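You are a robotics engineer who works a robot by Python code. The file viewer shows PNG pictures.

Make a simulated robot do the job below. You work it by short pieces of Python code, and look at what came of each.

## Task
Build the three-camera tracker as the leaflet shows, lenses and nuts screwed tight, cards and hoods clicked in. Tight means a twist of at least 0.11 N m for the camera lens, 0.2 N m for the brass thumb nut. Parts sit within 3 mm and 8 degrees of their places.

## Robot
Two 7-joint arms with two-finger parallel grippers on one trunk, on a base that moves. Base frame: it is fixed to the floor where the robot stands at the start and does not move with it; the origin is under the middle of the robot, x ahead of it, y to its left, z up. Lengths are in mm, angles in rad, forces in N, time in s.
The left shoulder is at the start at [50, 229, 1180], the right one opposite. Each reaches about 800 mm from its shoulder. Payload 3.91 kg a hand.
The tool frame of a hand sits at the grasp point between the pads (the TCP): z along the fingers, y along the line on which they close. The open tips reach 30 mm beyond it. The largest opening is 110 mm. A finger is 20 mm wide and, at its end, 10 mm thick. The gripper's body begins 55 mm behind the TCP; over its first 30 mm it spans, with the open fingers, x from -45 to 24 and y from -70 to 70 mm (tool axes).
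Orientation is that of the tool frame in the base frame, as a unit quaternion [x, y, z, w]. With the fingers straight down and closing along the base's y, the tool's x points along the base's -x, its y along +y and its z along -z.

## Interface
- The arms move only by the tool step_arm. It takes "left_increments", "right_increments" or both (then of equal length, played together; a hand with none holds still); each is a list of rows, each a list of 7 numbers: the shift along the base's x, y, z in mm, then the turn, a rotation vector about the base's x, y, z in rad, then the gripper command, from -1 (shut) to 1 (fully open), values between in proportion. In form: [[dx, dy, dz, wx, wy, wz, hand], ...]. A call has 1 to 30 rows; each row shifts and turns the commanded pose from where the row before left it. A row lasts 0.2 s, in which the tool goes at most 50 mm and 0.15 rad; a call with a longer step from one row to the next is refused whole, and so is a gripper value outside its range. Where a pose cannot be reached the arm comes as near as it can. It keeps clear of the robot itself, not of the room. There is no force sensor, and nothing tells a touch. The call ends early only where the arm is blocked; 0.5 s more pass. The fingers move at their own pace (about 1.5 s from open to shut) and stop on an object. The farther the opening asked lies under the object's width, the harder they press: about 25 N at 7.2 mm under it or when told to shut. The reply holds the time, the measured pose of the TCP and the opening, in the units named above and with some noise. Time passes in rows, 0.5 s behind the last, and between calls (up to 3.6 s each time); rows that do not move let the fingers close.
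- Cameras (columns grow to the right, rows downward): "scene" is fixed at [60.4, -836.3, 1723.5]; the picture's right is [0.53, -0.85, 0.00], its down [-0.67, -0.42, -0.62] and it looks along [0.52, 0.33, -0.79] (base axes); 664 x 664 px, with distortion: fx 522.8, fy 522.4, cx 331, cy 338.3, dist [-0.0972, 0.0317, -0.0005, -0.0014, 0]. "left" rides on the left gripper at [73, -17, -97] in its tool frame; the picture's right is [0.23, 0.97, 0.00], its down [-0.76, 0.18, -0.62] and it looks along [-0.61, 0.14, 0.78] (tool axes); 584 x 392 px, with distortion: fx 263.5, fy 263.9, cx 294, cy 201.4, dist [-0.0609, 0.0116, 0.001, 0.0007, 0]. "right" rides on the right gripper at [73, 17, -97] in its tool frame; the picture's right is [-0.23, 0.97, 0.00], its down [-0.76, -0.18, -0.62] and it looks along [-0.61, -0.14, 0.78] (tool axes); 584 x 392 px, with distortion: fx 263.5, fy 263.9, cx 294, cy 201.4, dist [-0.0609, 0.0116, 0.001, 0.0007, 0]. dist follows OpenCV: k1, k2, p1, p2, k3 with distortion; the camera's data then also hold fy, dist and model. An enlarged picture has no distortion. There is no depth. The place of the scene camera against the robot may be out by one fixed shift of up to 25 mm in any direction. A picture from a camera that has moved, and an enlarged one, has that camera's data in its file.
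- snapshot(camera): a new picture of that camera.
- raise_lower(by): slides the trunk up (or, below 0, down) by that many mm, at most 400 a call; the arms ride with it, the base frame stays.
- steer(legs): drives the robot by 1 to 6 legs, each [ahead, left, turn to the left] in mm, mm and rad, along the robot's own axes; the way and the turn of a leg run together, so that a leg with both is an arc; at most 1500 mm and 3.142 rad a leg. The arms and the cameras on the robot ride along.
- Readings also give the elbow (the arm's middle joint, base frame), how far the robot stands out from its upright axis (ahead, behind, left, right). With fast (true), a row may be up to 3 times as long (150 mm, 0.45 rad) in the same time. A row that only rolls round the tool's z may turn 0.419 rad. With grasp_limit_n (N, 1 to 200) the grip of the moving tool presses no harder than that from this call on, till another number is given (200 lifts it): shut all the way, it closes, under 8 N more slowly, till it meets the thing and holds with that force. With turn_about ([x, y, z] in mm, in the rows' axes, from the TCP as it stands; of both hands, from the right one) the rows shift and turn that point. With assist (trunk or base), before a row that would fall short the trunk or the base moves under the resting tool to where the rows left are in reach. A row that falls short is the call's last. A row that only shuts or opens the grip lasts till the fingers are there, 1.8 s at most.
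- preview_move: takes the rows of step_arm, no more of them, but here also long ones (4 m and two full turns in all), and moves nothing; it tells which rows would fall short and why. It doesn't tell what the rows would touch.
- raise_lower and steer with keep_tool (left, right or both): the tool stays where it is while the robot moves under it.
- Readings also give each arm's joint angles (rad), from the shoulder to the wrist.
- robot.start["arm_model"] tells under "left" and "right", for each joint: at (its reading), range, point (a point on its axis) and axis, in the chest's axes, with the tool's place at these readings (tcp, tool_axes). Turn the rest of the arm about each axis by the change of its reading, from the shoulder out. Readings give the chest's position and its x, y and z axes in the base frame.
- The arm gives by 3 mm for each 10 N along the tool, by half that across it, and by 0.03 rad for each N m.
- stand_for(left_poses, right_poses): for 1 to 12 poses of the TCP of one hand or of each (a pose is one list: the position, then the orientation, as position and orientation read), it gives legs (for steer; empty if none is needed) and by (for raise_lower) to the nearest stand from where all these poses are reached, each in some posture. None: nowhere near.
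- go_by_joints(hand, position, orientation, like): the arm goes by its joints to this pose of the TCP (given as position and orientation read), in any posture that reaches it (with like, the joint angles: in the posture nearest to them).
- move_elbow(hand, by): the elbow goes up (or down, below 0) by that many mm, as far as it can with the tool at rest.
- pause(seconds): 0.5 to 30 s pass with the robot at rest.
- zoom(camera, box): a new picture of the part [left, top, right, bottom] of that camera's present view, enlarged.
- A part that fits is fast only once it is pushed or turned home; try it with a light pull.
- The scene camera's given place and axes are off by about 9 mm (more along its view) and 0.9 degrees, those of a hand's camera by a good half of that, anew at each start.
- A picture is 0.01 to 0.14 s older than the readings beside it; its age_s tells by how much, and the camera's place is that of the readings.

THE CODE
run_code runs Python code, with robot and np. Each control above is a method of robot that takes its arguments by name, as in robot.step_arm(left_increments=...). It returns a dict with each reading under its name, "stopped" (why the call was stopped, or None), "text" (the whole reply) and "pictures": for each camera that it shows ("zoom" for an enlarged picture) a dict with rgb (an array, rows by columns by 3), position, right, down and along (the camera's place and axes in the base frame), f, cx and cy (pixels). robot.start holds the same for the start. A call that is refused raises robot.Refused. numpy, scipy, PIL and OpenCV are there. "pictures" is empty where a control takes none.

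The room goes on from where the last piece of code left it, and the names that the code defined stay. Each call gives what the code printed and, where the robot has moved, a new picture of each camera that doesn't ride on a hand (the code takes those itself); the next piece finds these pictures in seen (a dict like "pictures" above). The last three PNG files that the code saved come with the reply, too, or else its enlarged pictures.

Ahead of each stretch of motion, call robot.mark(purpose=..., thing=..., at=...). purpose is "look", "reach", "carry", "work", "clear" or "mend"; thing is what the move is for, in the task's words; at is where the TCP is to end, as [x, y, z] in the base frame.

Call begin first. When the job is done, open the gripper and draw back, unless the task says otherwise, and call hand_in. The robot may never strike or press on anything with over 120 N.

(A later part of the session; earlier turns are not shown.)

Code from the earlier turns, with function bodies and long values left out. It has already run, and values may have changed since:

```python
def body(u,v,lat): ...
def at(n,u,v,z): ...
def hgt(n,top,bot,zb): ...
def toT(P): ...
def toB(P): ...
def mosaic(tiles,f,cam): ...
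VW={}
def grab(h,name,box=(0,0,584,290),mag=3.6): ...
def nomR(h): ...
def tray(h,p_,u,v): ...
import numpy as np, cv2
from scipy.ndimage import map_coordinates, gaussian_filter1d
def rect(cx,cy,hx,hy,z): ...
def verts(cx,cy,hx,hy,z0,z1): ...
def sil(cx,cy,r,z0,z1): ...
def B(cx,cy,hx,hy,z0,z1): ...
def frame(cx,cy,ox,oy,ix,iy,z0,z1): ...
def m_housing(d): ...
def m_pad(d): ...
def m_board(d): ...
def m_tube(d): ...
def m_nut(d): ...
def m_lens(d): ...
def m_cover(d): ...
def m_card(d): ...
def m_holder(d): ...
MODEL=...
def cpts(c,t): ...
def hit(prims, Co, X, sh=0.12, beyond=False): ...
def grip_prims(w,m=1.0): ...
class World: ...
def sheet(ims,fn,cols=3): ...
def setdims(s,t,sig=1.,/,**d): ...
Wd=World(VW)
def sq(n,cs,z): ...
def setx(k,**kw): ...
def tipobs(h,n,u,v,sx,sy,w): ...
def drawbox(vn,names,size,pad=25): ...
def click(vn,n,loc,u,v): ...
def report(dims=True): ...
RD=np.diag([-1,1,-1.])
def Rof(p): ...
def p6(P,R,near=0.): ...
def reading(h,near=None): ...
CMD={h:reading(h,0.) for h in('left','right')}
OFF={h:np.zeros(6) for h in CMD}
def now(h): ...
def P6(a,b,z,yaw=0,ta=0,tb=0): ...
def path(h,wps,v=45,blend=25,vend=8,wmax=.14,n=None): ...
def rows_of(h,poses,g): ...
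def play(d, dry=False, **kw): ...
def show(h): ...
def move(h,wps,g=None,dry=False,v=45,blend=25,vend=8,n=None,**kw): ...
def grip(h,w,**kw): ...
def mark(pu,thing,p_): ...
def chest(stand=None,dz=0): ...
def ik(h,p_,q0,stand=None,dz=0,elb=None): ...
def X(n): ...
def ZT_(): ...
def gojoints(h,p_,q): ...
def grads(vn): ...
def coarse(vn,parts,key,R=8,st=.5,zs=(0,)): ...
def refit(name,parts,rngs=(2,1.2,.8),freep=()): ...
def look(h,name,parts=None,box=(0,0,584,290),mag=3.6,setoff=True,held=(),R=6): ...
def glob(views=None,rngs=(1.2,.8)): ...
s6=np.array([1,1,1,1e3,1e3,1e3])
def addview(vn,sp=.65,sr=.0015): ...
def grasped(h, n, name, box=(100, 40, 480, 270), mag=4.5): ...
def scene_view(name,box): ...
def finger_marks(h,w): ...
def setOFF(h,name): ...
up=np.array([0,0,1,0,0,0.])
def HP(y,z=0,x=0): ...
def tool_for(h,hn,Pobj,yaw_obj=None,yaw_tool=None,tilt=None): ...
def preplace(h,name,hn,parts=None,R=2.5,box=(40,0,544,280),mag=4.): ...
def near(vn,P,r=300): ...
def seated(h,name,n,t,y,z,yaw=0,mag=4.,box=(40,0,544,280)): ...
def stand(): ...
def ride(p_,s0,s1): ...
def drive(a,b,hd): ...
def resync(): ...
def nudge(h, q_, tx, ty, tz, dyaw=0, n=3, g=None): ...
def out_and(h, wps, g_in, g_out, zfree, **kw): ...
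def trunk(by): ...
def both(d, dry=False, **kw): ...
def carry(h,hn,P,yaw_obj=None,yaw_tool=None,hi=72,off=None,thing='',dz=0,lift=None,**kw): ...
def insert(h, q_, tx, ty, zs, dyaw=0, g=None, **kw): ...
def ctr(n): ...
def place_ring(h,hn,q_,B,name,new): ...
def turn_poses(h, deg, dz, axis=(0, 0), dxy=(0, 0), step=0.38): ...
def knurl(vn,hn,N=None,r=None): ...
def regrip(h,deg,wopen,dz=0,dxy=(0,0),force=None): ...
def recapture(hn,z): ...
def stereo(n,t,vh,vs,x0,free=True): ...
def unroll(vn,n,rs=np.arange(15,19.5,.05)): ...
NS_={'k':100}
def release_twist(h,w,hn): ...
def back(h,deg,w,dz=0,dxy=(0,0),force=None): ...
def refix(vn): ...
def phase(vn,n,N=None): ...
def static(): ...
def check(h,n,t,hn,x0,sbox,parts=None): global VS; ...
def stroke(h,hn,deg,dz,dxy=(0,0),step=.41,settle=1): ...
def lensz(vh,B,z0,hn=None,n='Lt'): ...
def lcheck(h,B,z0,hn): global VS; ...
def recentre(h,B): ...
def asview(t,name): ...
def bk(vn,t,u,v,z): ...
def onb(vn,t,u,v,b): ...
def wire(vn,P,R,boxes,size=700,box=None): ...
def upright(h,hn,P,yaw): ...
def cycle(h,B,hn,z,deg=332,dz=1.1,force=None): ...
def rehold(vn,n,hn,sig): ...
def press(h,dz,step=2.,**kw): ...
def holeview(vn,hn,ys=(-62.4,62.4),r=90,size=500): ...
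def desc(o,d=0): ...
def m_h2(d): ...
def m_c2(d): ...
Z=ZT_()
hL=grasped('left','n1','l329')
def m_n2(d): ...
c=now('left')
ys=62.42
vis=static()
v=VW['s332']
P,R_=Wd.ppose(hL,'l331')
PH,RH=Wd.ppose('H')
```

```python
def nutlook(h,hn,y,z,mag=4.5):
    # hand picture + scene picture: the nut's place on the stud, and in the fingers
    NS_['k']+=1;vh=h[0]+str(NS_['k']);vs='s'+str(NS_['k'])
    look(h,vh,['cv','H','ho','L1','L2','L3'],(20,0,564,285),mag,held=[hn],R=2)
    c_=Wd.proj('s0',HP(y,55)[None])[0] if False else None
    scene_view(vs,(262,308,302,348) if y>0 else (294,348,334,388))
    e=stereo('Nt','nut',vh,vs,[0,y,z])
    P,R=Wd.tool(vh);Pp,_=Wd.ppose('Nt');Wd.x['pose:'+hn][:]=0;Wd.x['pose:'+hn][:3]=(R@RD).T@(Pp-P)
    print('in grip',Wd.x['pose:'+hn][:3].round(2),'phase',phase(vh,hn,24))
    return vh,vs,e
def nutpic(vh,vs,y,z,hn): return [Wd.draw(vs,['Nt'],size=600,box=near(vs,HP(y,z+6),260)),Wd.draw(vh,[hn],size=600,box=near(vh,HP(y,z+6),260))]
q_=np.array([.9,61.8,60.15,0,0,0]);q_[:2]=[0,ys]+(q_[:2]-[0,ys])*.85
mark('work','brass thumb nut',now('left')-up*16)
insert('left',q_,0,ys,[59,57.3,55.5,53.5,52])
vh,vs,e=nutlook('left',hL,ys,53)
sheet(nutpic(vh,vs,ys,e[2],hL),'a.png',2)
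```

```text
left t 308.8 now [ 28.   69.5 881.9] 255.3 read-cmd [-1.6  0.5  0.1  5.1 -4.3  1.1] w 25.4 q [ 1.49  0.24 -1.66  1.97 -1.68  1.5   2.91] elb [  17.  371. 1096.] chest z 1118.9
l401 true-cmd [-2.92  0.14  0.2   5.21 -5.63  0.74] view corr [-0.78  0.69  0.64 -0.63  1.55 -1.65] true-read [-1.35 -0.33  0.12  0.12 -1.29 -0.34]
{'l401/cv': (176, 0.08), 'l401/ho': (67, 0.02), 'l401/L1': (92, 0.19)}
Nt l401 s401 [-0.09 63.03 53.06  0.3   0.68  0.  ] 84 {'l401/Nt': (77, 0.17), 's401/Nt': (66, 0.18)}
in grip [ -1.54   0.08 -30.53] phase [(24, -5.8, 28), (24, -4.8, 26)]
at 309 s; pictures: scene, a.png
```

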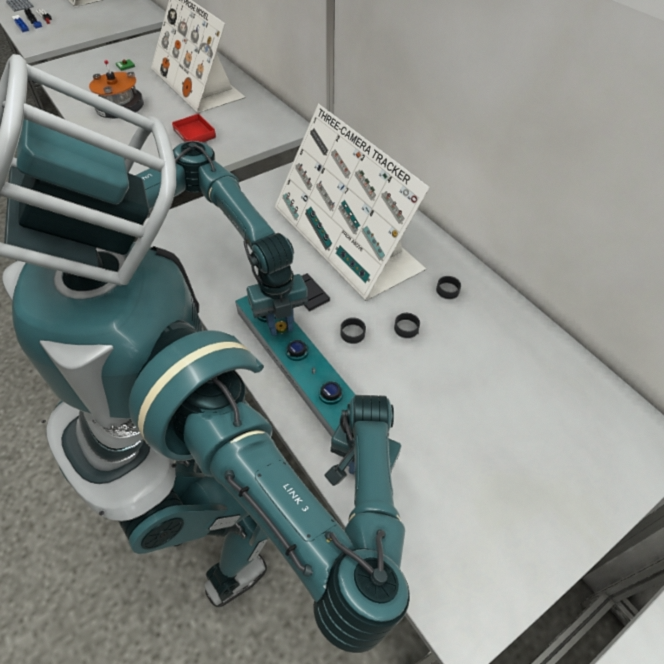

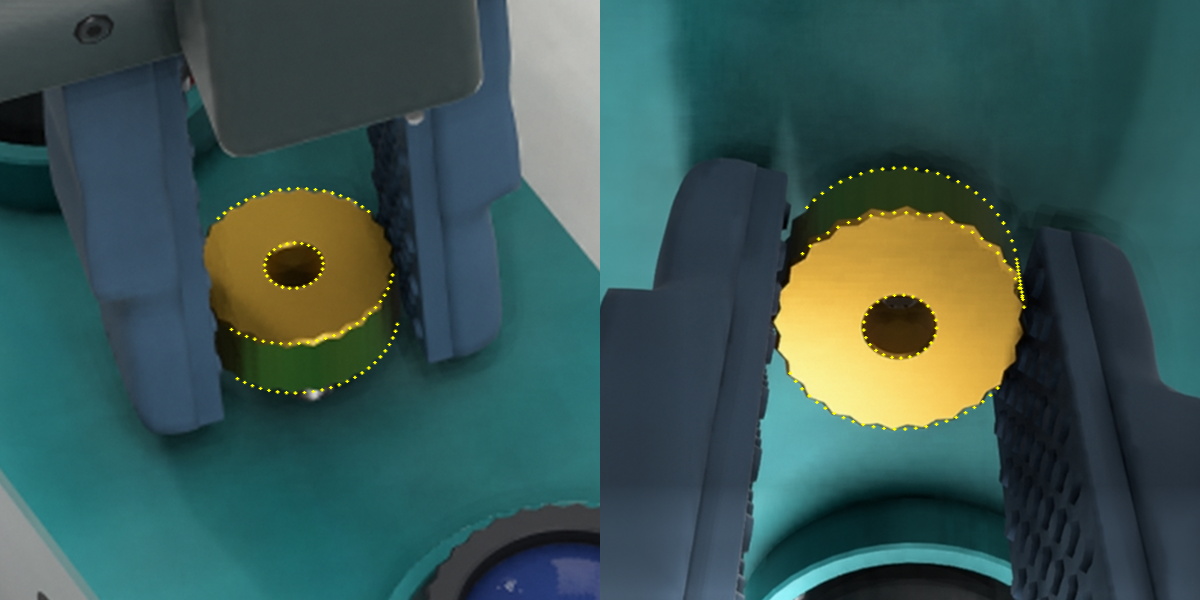

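```python
q_=np.array([e[0]*.8,ys+(e[1]-ys)*.8,e[2],0,0,0])
insert('left',q_,0,ys,[51.8,50.5])
vh,vs,e=nutlook('left',hL,ys,51.5)
sheet(nutpic(vh,vs,ys,e[2],hL),'a.png',2)
```

```text
left t 309.6 now [ 27.7  70.  880.6] 255.3 read-cmd [-4.4  0.7 -0.4  5.1 -5.6 -0.4] w 25.4 q [ 1.49  0.24 -1.66  1.97 -1.69  1.49  2.91] elb [  17.  371. 1092.] chest z 1118.9
l402 true-cmd [-3.23  0.53 -0.54  5.36 -6.06 -0.6 ] view corr [ 0.02  0.68  1.04 -0.89  2.38 -0.4 ] true-read [ 1.15 -0.2  -0.18  0.26 -0.41 -0.16]
{'l402/cv': (170, 0.09), 'l402/H': (8, 0.06), 'l402/ho': (64, 0.01), 'l402/L1': (91, 0.19)}
Nt l402 s402 [-0.18 62.77 49.77  0.21  0.34  0.  ] 77 {'l402/Nt': (40, 0.3), 's402/Nt': (56, 0.25)}
in grip [ -1.41   0.22 -30.52] phase [(24, -5.1, 27), (24, -3.5, 26)]
at 310 s; pictures: scene, a.png
```

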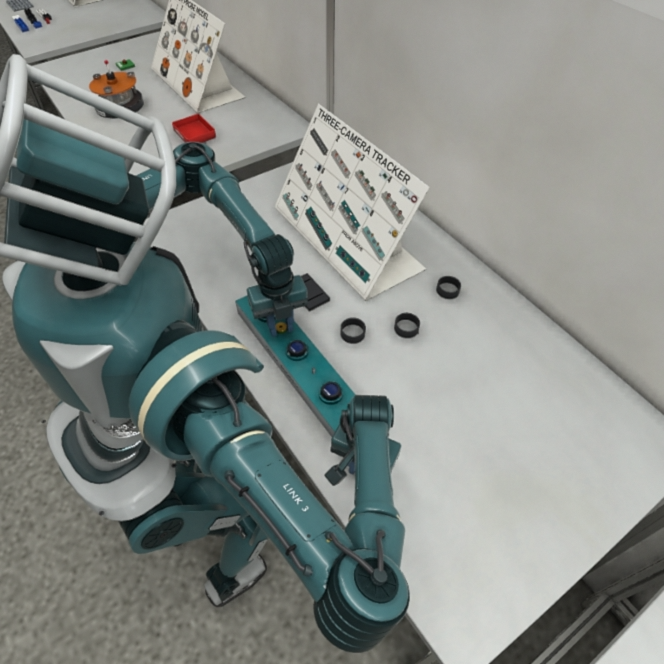

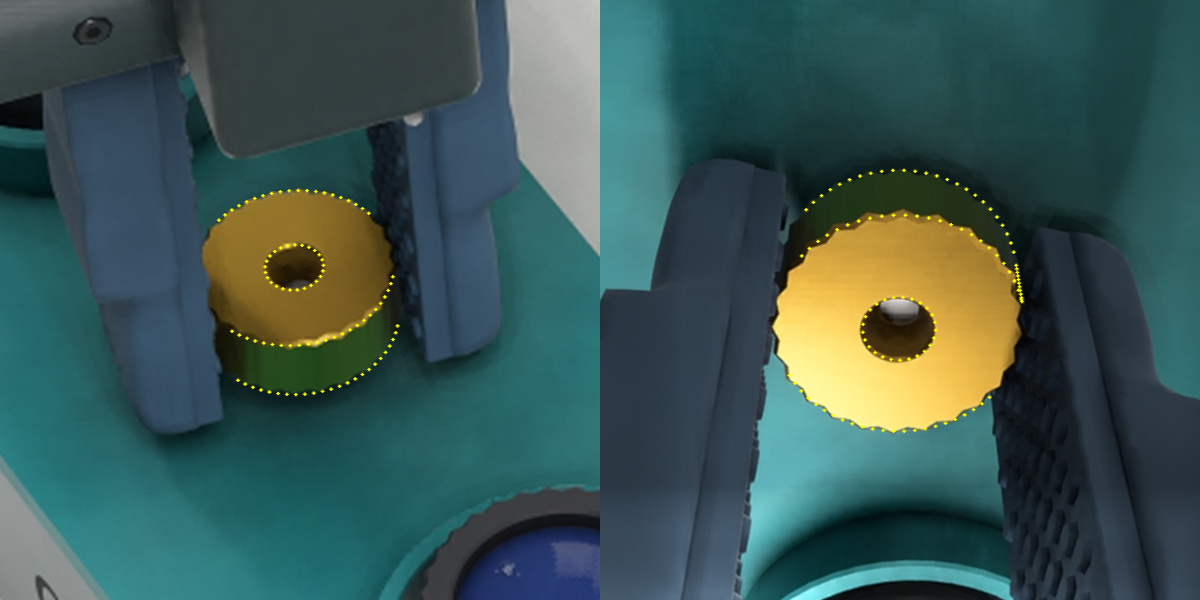

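```python
q_=np.array([e[0]*.5,ys+(e[1]-ys)*.5,e[2],0,0,0])
insert('left',q_,0,ys,[48,46.7,45.7])
vh,vs,e=nutlook('left',hL,ys,47)
sheet(nutpic(vh,vs,ys,e[2],hL),'a.png',2)
```

```text
left t 310.3 now [ 27.5  70.2 875.8] 255.3 read-cmd [-4.3  0.6  2.8  5.1 -5.6 -0.4] w 25.3 q [ 1.49  0.24 -1.66  1.97 -1.69  1.49  2.91] elb [  14.  370. 1092.] chest z 1119.0
l403 true-cmd [-2.91  0.57  2.11  5.76 -6.88 -1.03] view corr [-1.41  1.2   0.28 -1.05  2.3  -1.78] true-read [ 1.43 -0.06 -0.69  0.66 -1.24 -0.59]
{'l403/cv': (170, 0.1), 'l403/H': (9, 0.05), 'l403/ho': (63, 0.01), 'l403/L1': (91, 0.21)}
Nt l403 s403 [ 0.02 62.45 47.88  0.62  0.04  0.  ] 78 {'l403/Nt': (76, 0.21), 's403/Nt': (67, 0.17)}
in grip [ -1.21   0.05 -30.99] phase [(24, -3.8, 28), (24, -3.2, 27)]
at 310 s; pictures: scene, a.png
```

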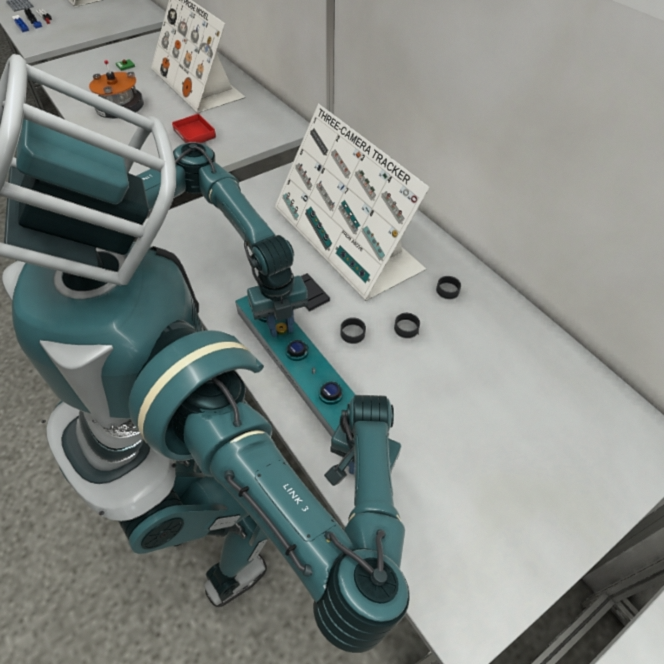

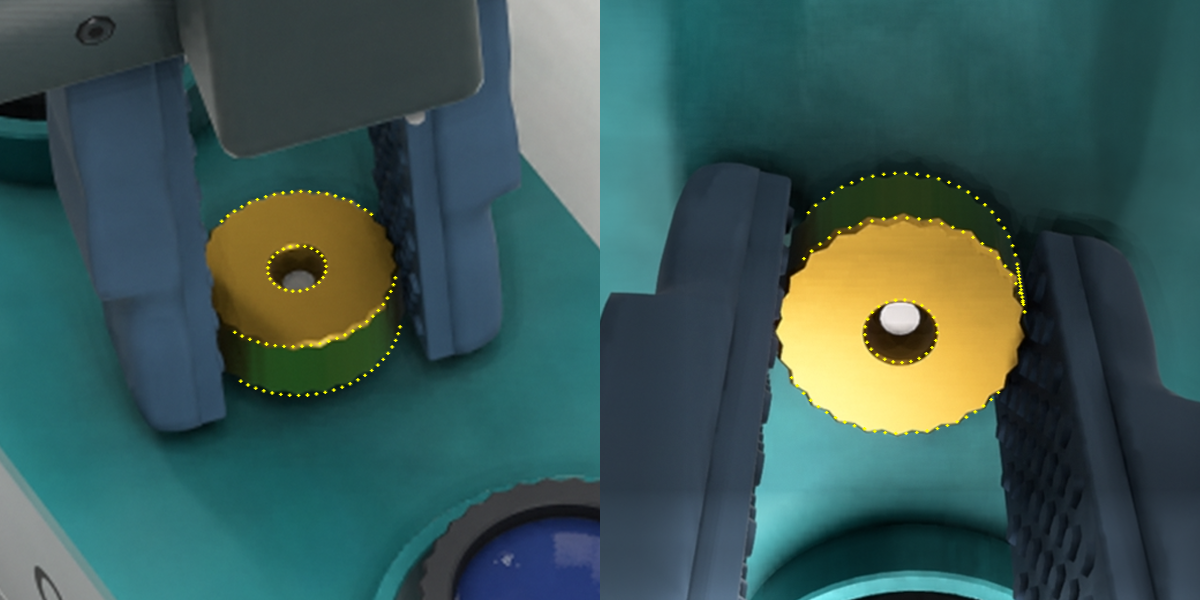

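```python
def nstroke(h,hn,deg,dz,force=None,dxy=(0,0)):
    ps=turn_poses(h,-deg,-dz,Wd.x['pose:'+hn][:2],dxy,.41)
    t=play({h:(ps,None)},True);assert 'short' not in t
    play({h:(ps,None)},**({} if force is None else dict(grasp_limit_n=force)))
Wd.x['pose:'+hL][:2]=[-1.35,0]
nstroke('left',hL,332,.2,10)
vh,vs,e=nutlook('left',hL,ys,47)
sheet(nutpic(vh,vs,ys,e[2],hL),'a.png',2)
```

```text
preview 16 rows: every row is in reach
left t 314.0 now [ 28.4  70.3 878.2] -76.7 read-cmd [-3.4  0.8  0.6  5.4 -4.5 -4.5] w 24.7 q [ 1.62  0.22 -1.79  1.97 -1.61  1.36 -2.87] elb [  19.  362. 1127.] chest z 1118.6
l404 true-cmd [-3.    0.26  0.3   6.09 -4.37 -4.72] view corr [-0.18  0.23  0.47  0.87  0.5   1.57] true-read [ 0.42 -0.53 -0.3   0.66  0.1  -0.24]
{'l404/cv': (171, 0.12), 'l404/H': (16, 0.03), 'l404/ho': (133, 0.01), 'l404/L1': (138, 0.22)}
Nt l404 s404 [ 0.04 62.44 47.    0.26  0.36  0.  ] 69 {'l404/Nt': (69, 0.15), 's404/Nt': (49, 0.22)}
in grip [ -1.41   0.03 -29.86] phase [(24, 0.3, 28), (24, 0.7, 29)]
at 314 s; pictures: scene, a.png
```

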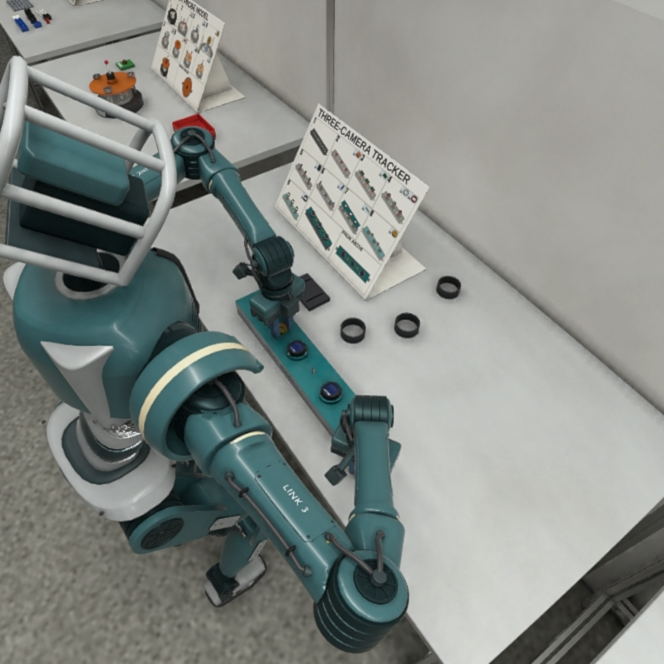

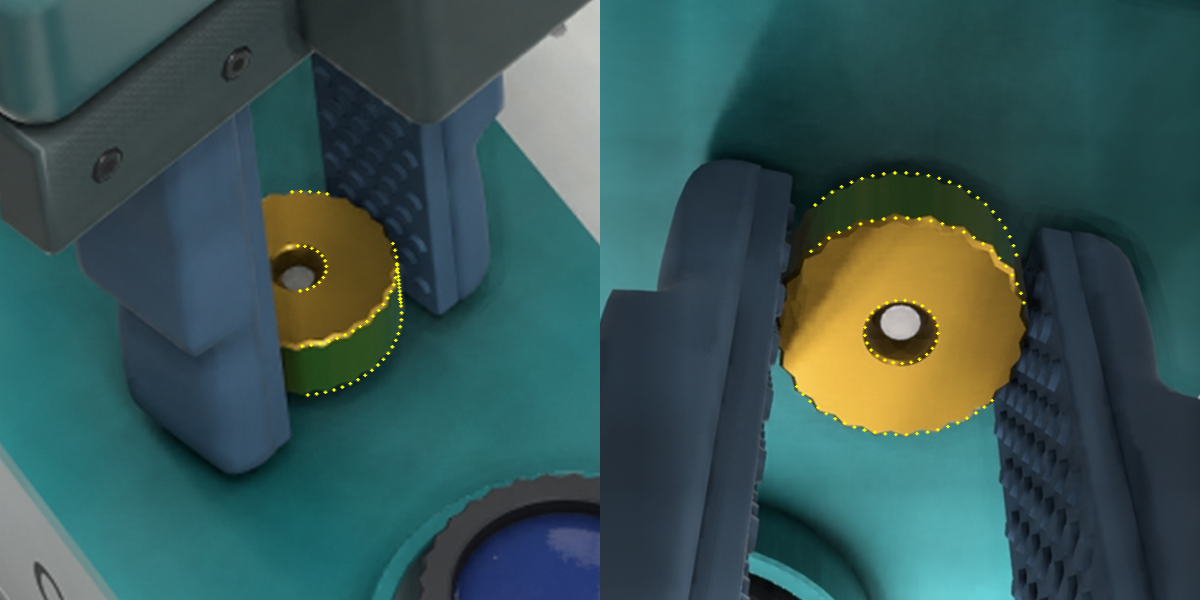

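```python
OF={'left':np.array([-3.0,.3,-.9])}
def ncycle(h,hn,y,z,deg=332,force=10,bk_=332,dz=None):
    tgt=HP(y,z+31.5)-OF[h];d=tgt-CMD[h][:3]
    regrip(h,bk_,30.5,d[2],d[:2],force)
    Wd.x['pose:'+hn][:]=[0,0,-31.5,0,0,0]
    nstroke(h,hn,deg,deg/360 if dz is None else dz)
    return nutlook(h,hn,y,z-deg/360)
vh,vs,e=ncycle('left',hL,ys,47.0)
sheet(nutpic(vh,vs,ys,e[2],hL),'a.png',2)
```

```text
preview 18 rows: every row is in reach
left t 318.7 now [ 28.2  71.1 879.2] 255.3 read-cmd [-3.3  2.2 -0.3  5.1 -4.1 -1.7] w 24.8 q [ 1.52  0.24 -1.68  1.97 -1.67  1.47  2.92] elb [  14.  373. 1100.] chest z 1116.5
preview 16 rows: every row is in reach
left t 322.3 now [ 28.2  71.1 878.3] -76.7 read-cmd [-2.9  0.1 -0.4 -0.2 -8.1 -7.1] w 24.7 q [ 1.61  0.22 -1.78  1.97 -1.62  1.36 -2.88] elb [  17.  368. 1131.] chest z 1121.1
l405 true-cmd [-3.1   0.35 -0.47  5.17 -7.37 -5.14] view corr [ 0.5   0.83 -0.3   0.12  1.53  5.4 ] true-read [-0.21  0.28 -0.06  5.38  0.69  2.  ]
{'l405/cv': (176, 0.12), 'l405/H': (12, 0.03), 'l405/ho': (135, 0.02), 'l405/L1': (156, 0.22)}
Nt l405 s405 [ 0.04 62.48 45.91  0.75  0.11  0.  ] 66 {'l405/Nt': (68, 0.16), 's405/Nt': (49, 0.29)}
in grip [ -0.25   0.04 -32.09] phase [(24, -1.0, 27), (24, -0.7, 28)]
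at 322 s; pictures: scene, a.png
```

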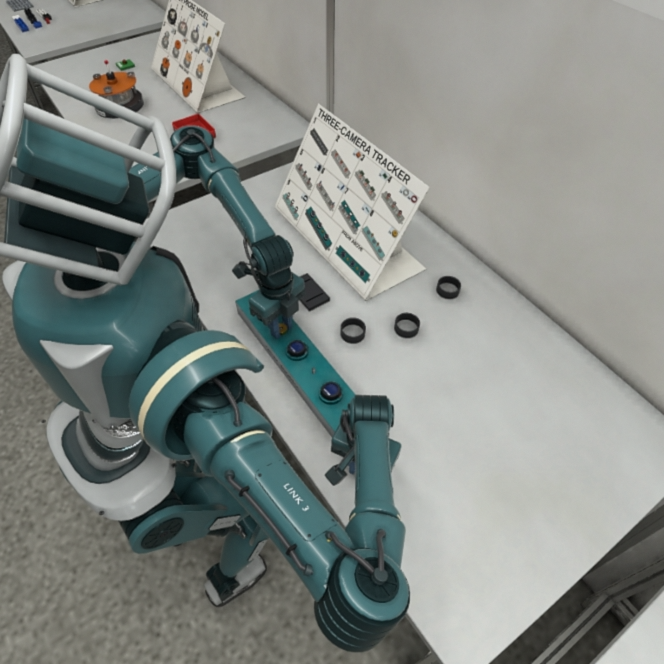

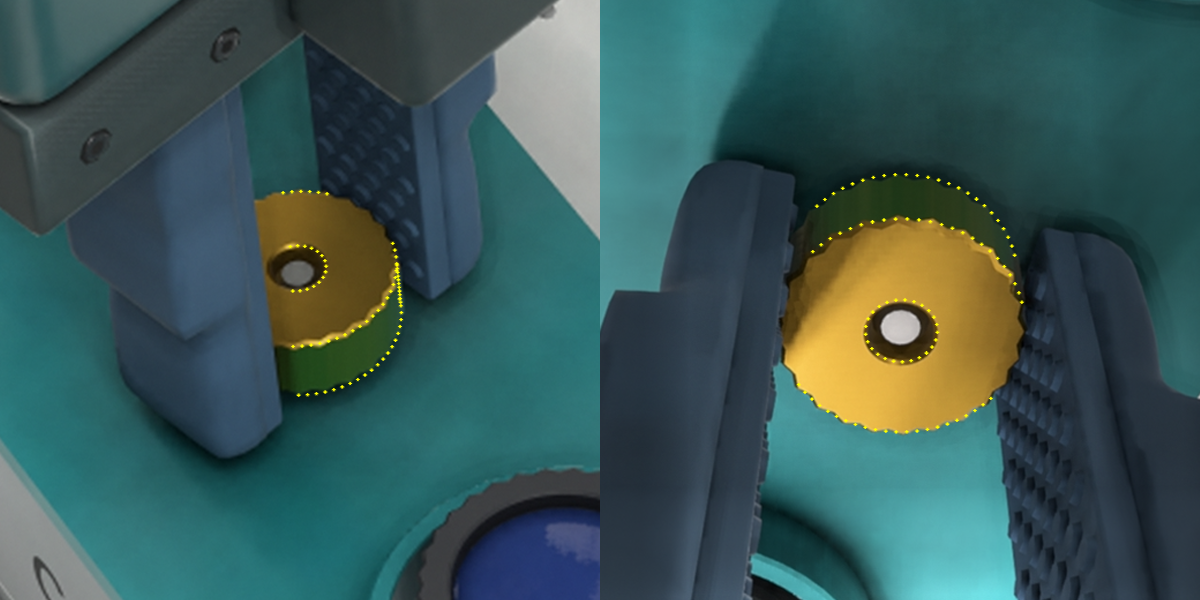

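```python
vh,vs,e=ncycle('left',hL,ys,45.7)
sheet(nutpic(vh,vs,ys,e[2],hL),'a.png',2)
```

```text
preview 18 rows: every row is in reach
left t 327.2 now [ 28.1  71.2 877.2] 255.3 read-cmd [-2.9  0.2 -0.4  4.2 -5.2 -6.1] w 24.8 q [ 1.5   0.24 -1.67  1.97 -1.68  1.48  2.92] elb [  16.  372. 1094.] chest z 1117.8
preview 16 rows: every row is in reach
left t 330.8 now [ 28.1  71.2 876.2] -76.7 read-cmd [-2.5  1.6 -0.8 -0.2 -6.3 -3.6] w 24.7 q [ 1.62  0.22 -1.79  1.97 -1.61  1.35 -2.88] elb [  20.  365. 1131.] chest z 1118.4
l406 true-cmd [-3.08  0.43 -0.6   1.91 -6.4  -3.88] view corr [-0.7   0.59 -0.14  0.39  1.63  4.55] true-read [-0.62 -1.13  0.21  2.12 -0.13 -0.32]
{'l406/cv': (172, 0.13), 'l406/H': (16, 0.02), 'l406/ho': (134, 0.02), 'l406/L1': (159, 0.25)}
Nt l406 s406 [ 0.11 62.42 44.94  0.47 -0.22  0.  ] 69 {'l406/Nt': (69, 0.13), 's406/Nt': (51, 0.29)}
in grip [ -0.05   0.08 -31.64] phase [(24, -0.5, 27), (24, 0.1, 29)]
at 331 s; pictures: scene, a.png
```

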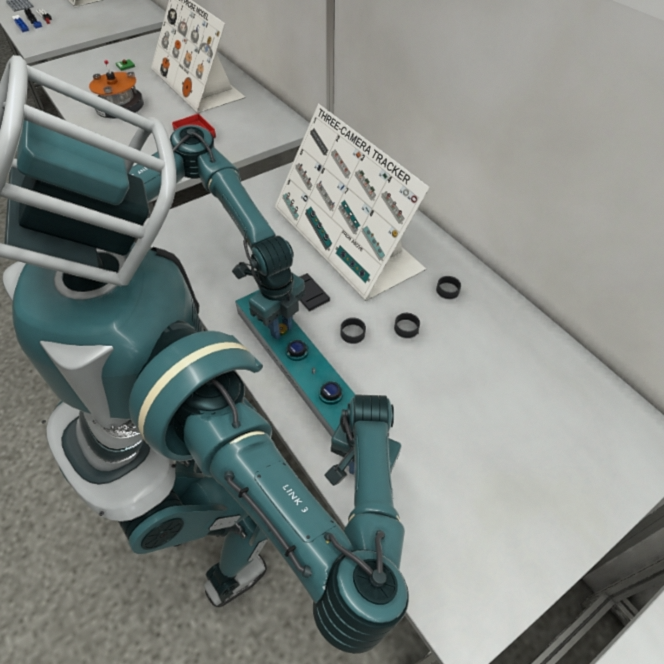

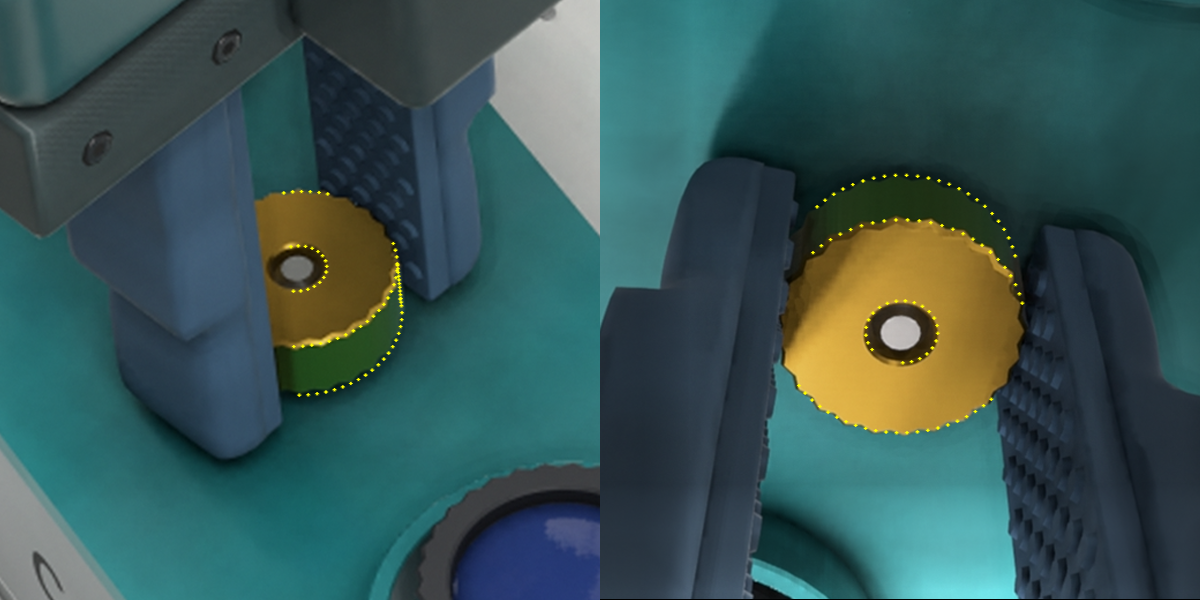

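```python
def nregrip(h,hn,y,z,bk_,force):
    tgt=HP(y,z+31.5)-OF[h];d=tgt-CMD[h][:3]
    regrip(h,bk_,30.5,d[2],d[:2],force)
    Wd.x['pose:'+hn][:]=[0,0,-31.5,0,0,0]
    return nutlook(h,hn,y,z)
vh0,vs0,e=nregrip('left',hL,ys,44.9,332,25)
Wd.x['pose:'+hL][:2]=0
nstroke('left',hL,332,.9)
vh,vs,e=nutlook('left',hL,ys,44)
sheet(nutpic(vh,vs,ys,e[2],hL),'a.png',2)
```

```text
preview 18 rows: every row is in reach
left t 335.4 now [ 28.1  71.3 876.2] 255.1 read-cmd [-2.6  1.1 -1.2  6.9 -2.1 -8.7] w 24.5 q [ 1.51  0.24 -1.68  1.97 -1.69  1.48  2.92] elb [  16.  372. 1093.] chest z 1117.7
l407 true-cmd [-3.31  0.06 -0.79  5.09 -4.93 -7.32] view corr [ 0.14  0.29 -0.12 -0.07 -0.42  0.42] true-read [-0.74 -1.02  0.43 -1.81 -2.78  1.36]
{'l407/cv': (164, 0.1), 'l407/H': (16, 0.04), 'l407/ho': (63, 0.01), 'l407/L1': (95, 0.2)}
Nt l407 s407 [ 0.04 62.43 45.1   0.41  0.08  0.  ] 83 {'l407/Nt': (67, 0.14), 's407/Nt': (65, 0.18)}
in grip [ -0.42   0.01 -31.41] phase [(24, -2.3, 28), (24, -2.2, 29)]
preview 16 rows: every row is in reach
left t 339.2 now [ 27.8  70.9 875.1] -76.7 read-cmd [-2.9  0.3 -1.2 -0.2 -0.  -4.5] w 24.4 q [ 1.63  0.22 -1.8   1.97 -1.61  1.35 -2.87] elb [  19.  364. 1133.] chest z 1118.4
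l408 true-cmd [-3.01 -0.19 -1.07  2.7  -0.73 -5.33] view corr [-0.11  0.49 -0.14 -1.69 -0.49  1.69] true-read [-0.13 -0.48  0.16  2.91 -0.73 -0.86]
{'l408/cv': (168, 0.14), 'l408/H': (16, 0.05), 'l408/ho': (133, 0.02), 'l408/L1': (143, 0.19)}
Nt l408 s408 [ 0.05 62.42 44.08  0.65 -0.06  0.  ] 69 {'l408/Nt': (67, 0.16), 's408/Nt': (49, 0.28)}
in grip [ -0.53   0.01 -31.25] phase [(24, -2.1, 29), (24, -2.0, 30)]
at 339 s; pictures: scene, a.png
```

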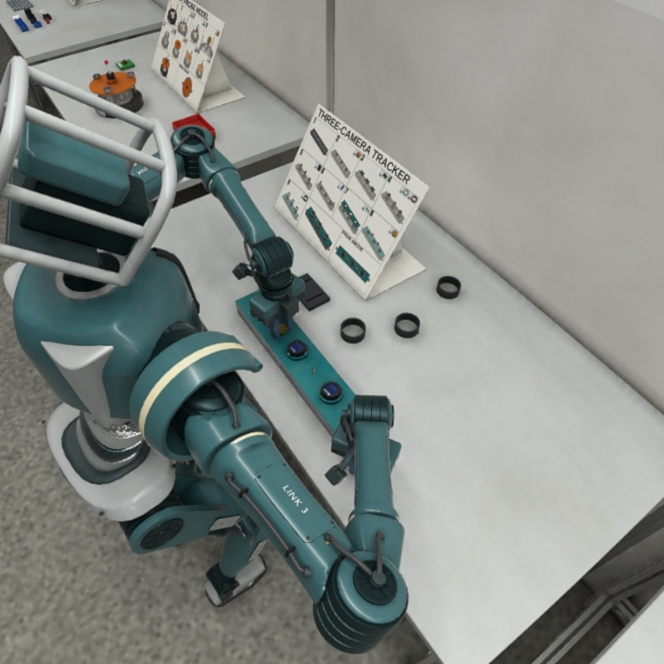

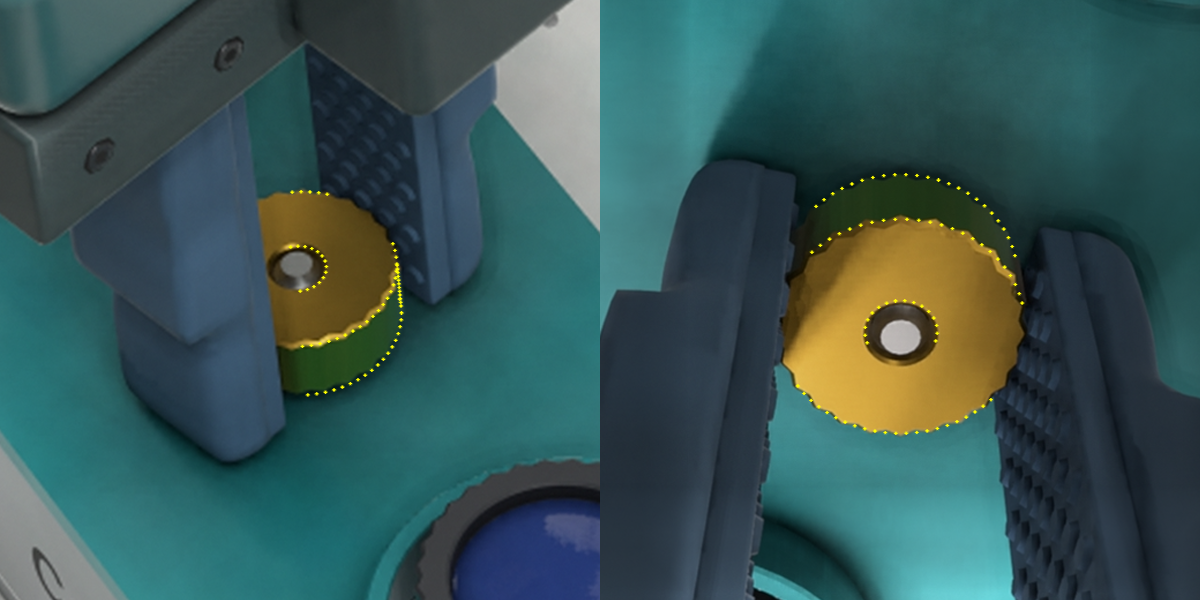

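```python
vh0,vs0,e=nregrip('left',hL,ys,44.2,240,25)
Wd.x['pose:'+hL][:2]=0
nstroke('left',hL,172.5,.3)
vh,vs,e=nutlook('left',hL,ys,43.8)
sheet(nutpic(vh,vs,ys,e[2],hL),'a.png',2)
```

```text
preview 14 rows: every row is in reach
left t 342.9 now [ 28.2  70.7 875.1] 163.2 read-cmd [-3.4  0.7 -1.   6.1 -4.2  3.7] w 24.6 q [ 1.54  0.24 -1.73  1.96 -1.66  1.43  1.31] elb [  18.  367. 1107.] chest z 1121.3
l409 true-cmd [-3.38  0.6  -2.15  4.27 -3.22 -2.8 ] view corr [-0.14  0.63  0.43 -0.74 -6.21  0.24] true-read [ 0.02 -0.12 -1.12 -1.87  1.02 -6.55]
{'l409/cv': (278, 0.29), 'l409/H': (142, 0.22), 'l409/L1': (122, 0.18), 'l409/L2': (133, 0.16)}
Nt l409 s409 [-0.06 62.47 43.67  0.01  0.59  0.  ] 39 {'l409/Nt': (68, 0.21)}
in grip [ -0.27   0.08 -30.78] phase [(24, -2.3, 26), (24, -2.4, 27)]
preview 9 rows: every row is in reach
left t 345.2 now [ 27.8  71.5 873.7] -9.3 read-cmd [-3.5  0.5 -0.6  9.9  4.5 -3.5] w 24.6 q [ 1.6   0.22 -1.78  1.96 -1.62  1.38 -1.69] elb [  20.  368. 1122.] chest z 1118.6
l410 true-cmd [-3.39  0.53 -1.99 10.47  1.54 -2.95] view corr [-0.96  1.47  0.45 -0.66 -0.59  1.37] true-read [ 0.11  0.08 -1.36  0.53 -2.94  0.5 ]
{'l410/cv': (294, 0.35), 'l410/H': (142, 0.03), 'l410/ho': (44, 0.02), 'l410/L1': (134, 0.14), 'l410/L2': (134, 0.16)}
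Nt l410 s410 [ 0.13 62.59 44.1   0.08  2.78  0.  ] 61 {'l410/Nt': (68, 0.13), 's410/Nt': (23, 0.13)}
in grip [  0.45  -0.05 -30.22] phase [(24, -2.8, 27), (24, -2.7, 28)]
at 345 s; pictures: scene, a.png
```

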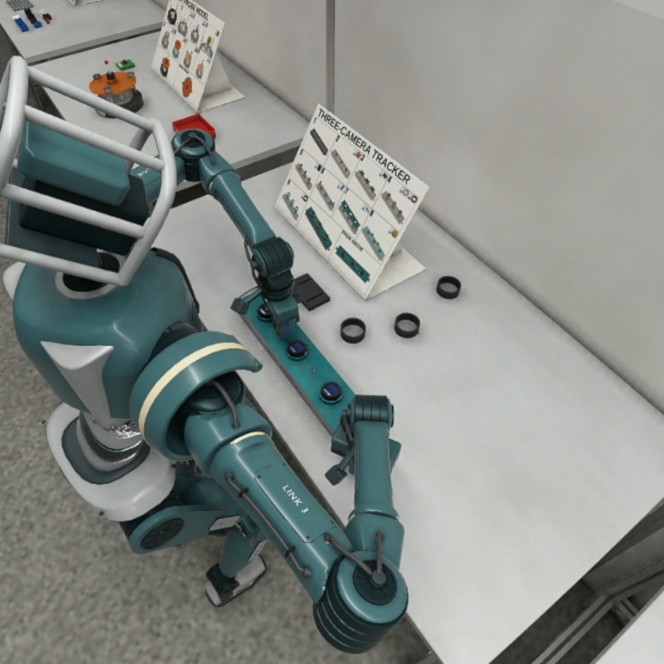

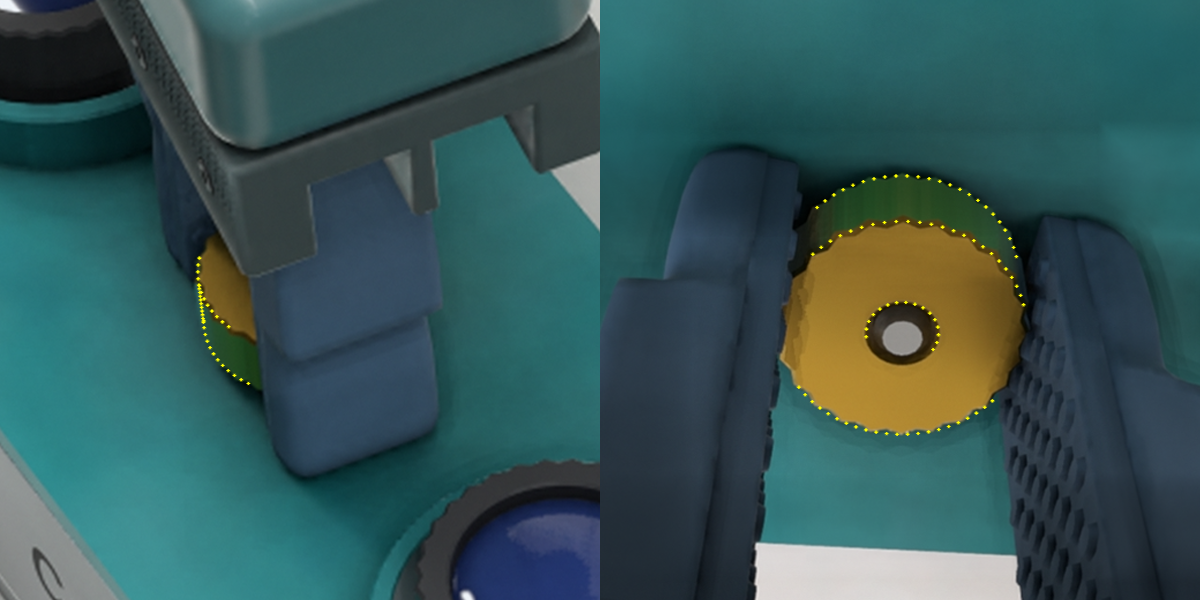

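```python
from scipy.optimize import least_squares
def nutgap(vn,y,z):
    # height of the stud's tip over the nut's top, from the parallax of the two concentric circles
    v=VW[vn];im=v['rgb'].astype(np.float32);C,Rc=Wd.cam(vn);out=[]
    for r0,zz,ch in((2.0,57.41,2),(3.67,z+12.4,0)):
        c=HP(y,zz)
        for it in range(3):
            th=np.radians(np.arange(0,360,6));rs=np.arange(-.7,.701,.02)*(1 if it==0 else .6)+r0
            Xs=c+np.stack([np.outer(np.cos(th),rs),np.outer(np.sin(th),rs),np.zeros((len(th),len(rs)))],-1)
            uv=Wd.proj(vn,Xs.reshape(-1,3)).reshape(len(th),len(rs),2).astype(np.float32)
            g=gaussian_filter1d(cv2.remap(im[...,ch],uv[...,0],uv[...,1],cv2.INTER_LINEAR),4,axis=1,order=1)*(-1 if ch==2 else 1)
            rr=rs[g.argmax(1)];pts=np.c_[rr*np.cos(th),rr*np.sin(th)]
            s=least_squares(lambda p:np.hypot(*(pts-p[:2]).T)-p[2],[0,0,r0],loss='cauchy',f_scale=.04);c=c+[*s.x[:2],0]
        out.append(c)
    a,b=out;d=(b-C)/(C[2]-b[2]);dz=-np.dot(a[:2]-b[:2],d[:2])/np.dot(d[:2],d[:2])
    return round(z+dz,2),round(float(np.cross(d[:2]/np.linalg.norm(d[:2]),a[:2]-b[:2])),2)
for vn,z in(('l404',47),('l405',46),('l406',45),('l407',45),('l408',44.1),('l409',44.1),('l410',43.9)): print(vn,nutgap(vn,ys,z))
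def coverfit():
    NS_['k']+=1;vn='s%d'%NS_['k'];scene_view(vn,(228,280,378,440));VW[vn]['grips']=[(*Wd.tool(k_),25) for k_ in(last('l'),last('r'))]
    Wd.add('pose:cv',Wd.x['pose:cv'].copy(),[.5,.5,.1,1e-3,1e-3,.008])
    for rng in(1.8,1.2,.8,.5):
        Wd.measure(vn,'cv',rng);Wd.solve(free=['pose:cv'],keys=[(vn,'cv')],it=2,cs=rng)
    print('cover',(Wd.x['pose:cv']*s6).round(2),'housing',(Wd.x['pose:H']*s6).round(2),Wd.stat([(vn,'cv')]));return vn
def last(c): return [k_ for k_ in VW if k_[0]==c][-1]
vn=coverfit();sheet([Wd.draw(vn,['cv','H'],size=1000)],'a.png',1)
```

```text
l404 (np.float64(47.3), 0.01)
l405 (np.float64(46.35), 0.0)
l406 (np.float64(45.44), 0.0)
l407 (np.float64(45.45), -0.0)
l408 (np.float64(44.51), -0.0)
l409 (np.float64(44.27), 0.01)
l410 (np.float64(44.16), -0.0)
cover [27.95  8.17 39.98 -0.05  0.13 -2.79] housing [28.27  8.76  0.    0.    0.    1.76] {'s411/cv': (390, 0.11)}
at 345 s; pictures: a.png
```

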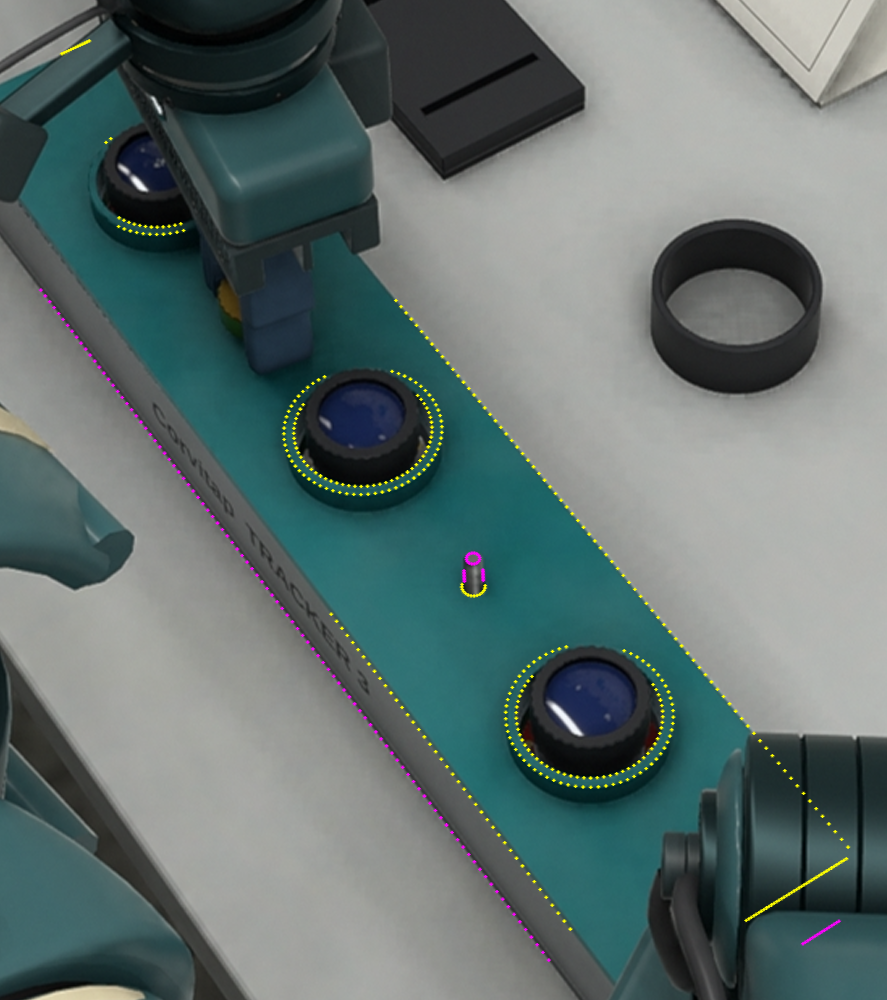

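```python
Wd.x['pose:'+hL][:2]=0
nstroke('left',hL,52.5,0)
vh,vs,e=nutlook('left',hL,ys,43.9);print(nutgap(vh,ys,44))
sheet(nutpic(vh,vs,ys,e[2],hL),'a.png',2)
```

```text
preview 4 rows: every row is in reach
left t 346.3 now [ 27.8  71.4 873.8] -61.4 read-cmd [-3.3  0.5 -0.7  8.4 -2.5 -1.2] w 24.7 q [ 1.62  0.22 -1.8   1.96 -1.61  1.35 -2.61] elb [  20.  367. 1129.] chest z 1119.7
l412 true-cmd [-3.19  0.53 -0.98 12.84 -1.83  1.06] view corr [-0.56  0.92  0.75 -1.05  2.22  3.65] true-read [ 0.13 -0.01 -0.25  4.42  0.71  2.3 ]
{'l412/cv': (168, 0.17), 'l412/H': (76, 0.12), 'l412/ho': (165, 0.03), 'l412/L1': (150, 0.22)}
Nt l412 s412 [ 0.06 62.45 43.65  0.48 -0.08  0.  ] 67 {'l412/Nt': (68, 0.14), 's412/Nt': (36, 0.34)}
in grip [  0.26   0.18 -31.67] phase [(24, 3.5, 28), (24, 4.8, 28)]
(np.float64(44.13), -0.0)
at 346 s; pictures: scene, a.png
```

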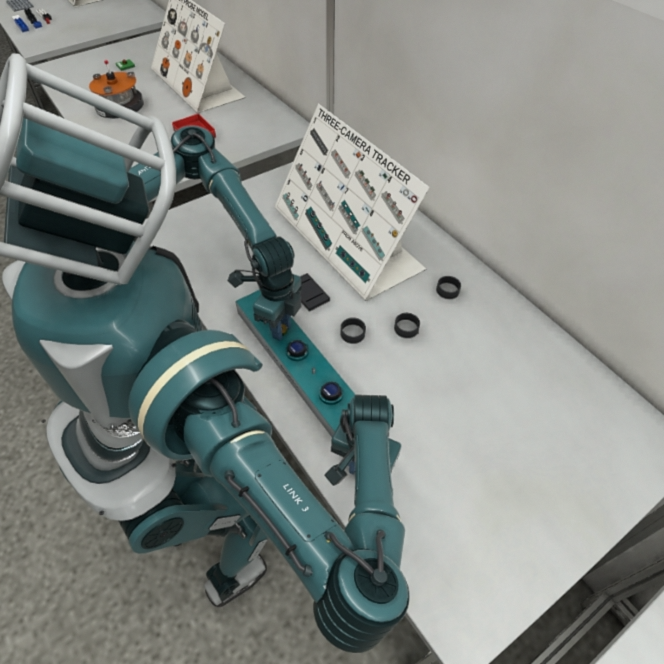

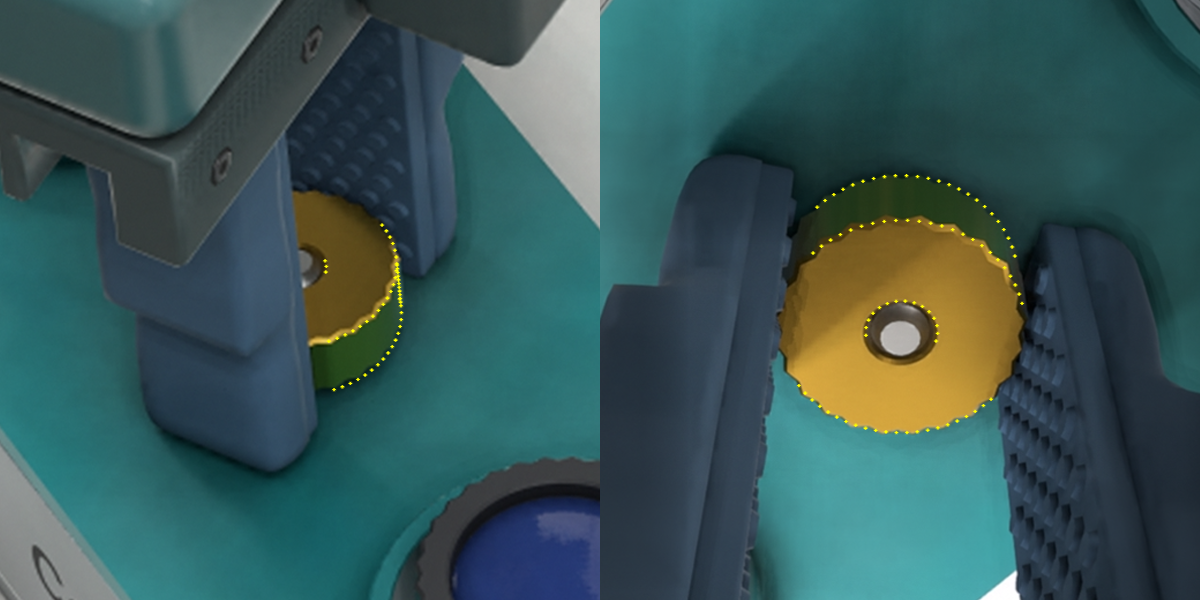

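```python
Wd.parts['N1']=dict(t='nut',frame='H',on=True);Wd.add('pose:N1',[0,ys,43.8,0,0,0],[.2,.2,.3,.002,.002,1e-5])
REF=['cv','H','ho','L1','L2','L3']
y0=OFF['left'][3];r0=reading('left')[3]-CMD['left'][3]
mark('clear','brass thumb nut',now('left')+up*22)
grip('left',31)
look('left','l334',REF,(20,0,564,285),4.5,R=2);print('spring-back mrad',(y0-OFF['left'][3])*1e3,(r0-(reading('left')[3]-CMD['left'][3]))*1e3,nutgap('l334',ys,44))
OFF['left']=np.r_[-3,.3,-.9,.003,0,0]
c=CMD['left']+OFF['left'];h1=X('h1');gL=P6(h1[0],h1[1],Z+34.5,-35);hv=gL+up*25
mark('reach','hood',gL)
out_and('left',[np.r_[c[:2],Z+99,c[3:]],np.r_[hv[:2],Z+92,hv[3:]],hv],31,68,Z+88,blend=20,vend=6)
look('left','l335',static())
sheet([Wd.draw('l335',['h1','h2','h3','cv'],size=1200,box=(0,0,2100,1044))],'a.png',1)
```

```text
left t 346.9 now [ 28.   71.4 874.8] -61.3 read-cmd [-3.3  0.4 -0.7  8.4 -2.5 -1.2] w 31.0 q [ 1.62  0.22 -1.8   1.96 -1.61  1.35 -2.61] elb [  20.  367. 1129.] chest z 1119.7
l334 true-cmd [-3.06  0.37 -0.99  7.16 -1.92  0.93] view corr [-0.47  0.79  0.72 -0.89  2.07 -1.17] true-read [ 0.21 -0.07 -0.26 -1.26  0.62  2.18]
{'l334/cv': (163, 0.17), 'l334/H': (76, 0.07), 'l334/ho': (165, 0.01), 'l334/L1': (155, 0.2)}
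spring-back mrad 5.679539875181661 0.0 (np.float64(44.14), 0.0)
left t 348.9 now [173.9   9.1 859. ] -35.0 read-cmd [-2.2  1.5 -0.4  0.9 -0.6 -6. ] w 67.7 q [ 1.53 -0.09 -1.76  1.18 -1.54  1.38 -2.62] elb [  34.  269. 1106.] chest z 1119.7
l335 true-cmd [-3.11  0.71 -1.45  0.13 -3.37 -3.21] view corr [ 0.6   0.94 -0.48 -3.13  0.41 -2.39] true-read [-0.88 -0.83 -1.02 -0.74 -2.77  2.76]
{'l335/H': (28, 0.08), 'l335/h1': (199, 0.14), 'l335/ho': (76, 0.02)}
at 349 s; pictures: scene, a.png
```

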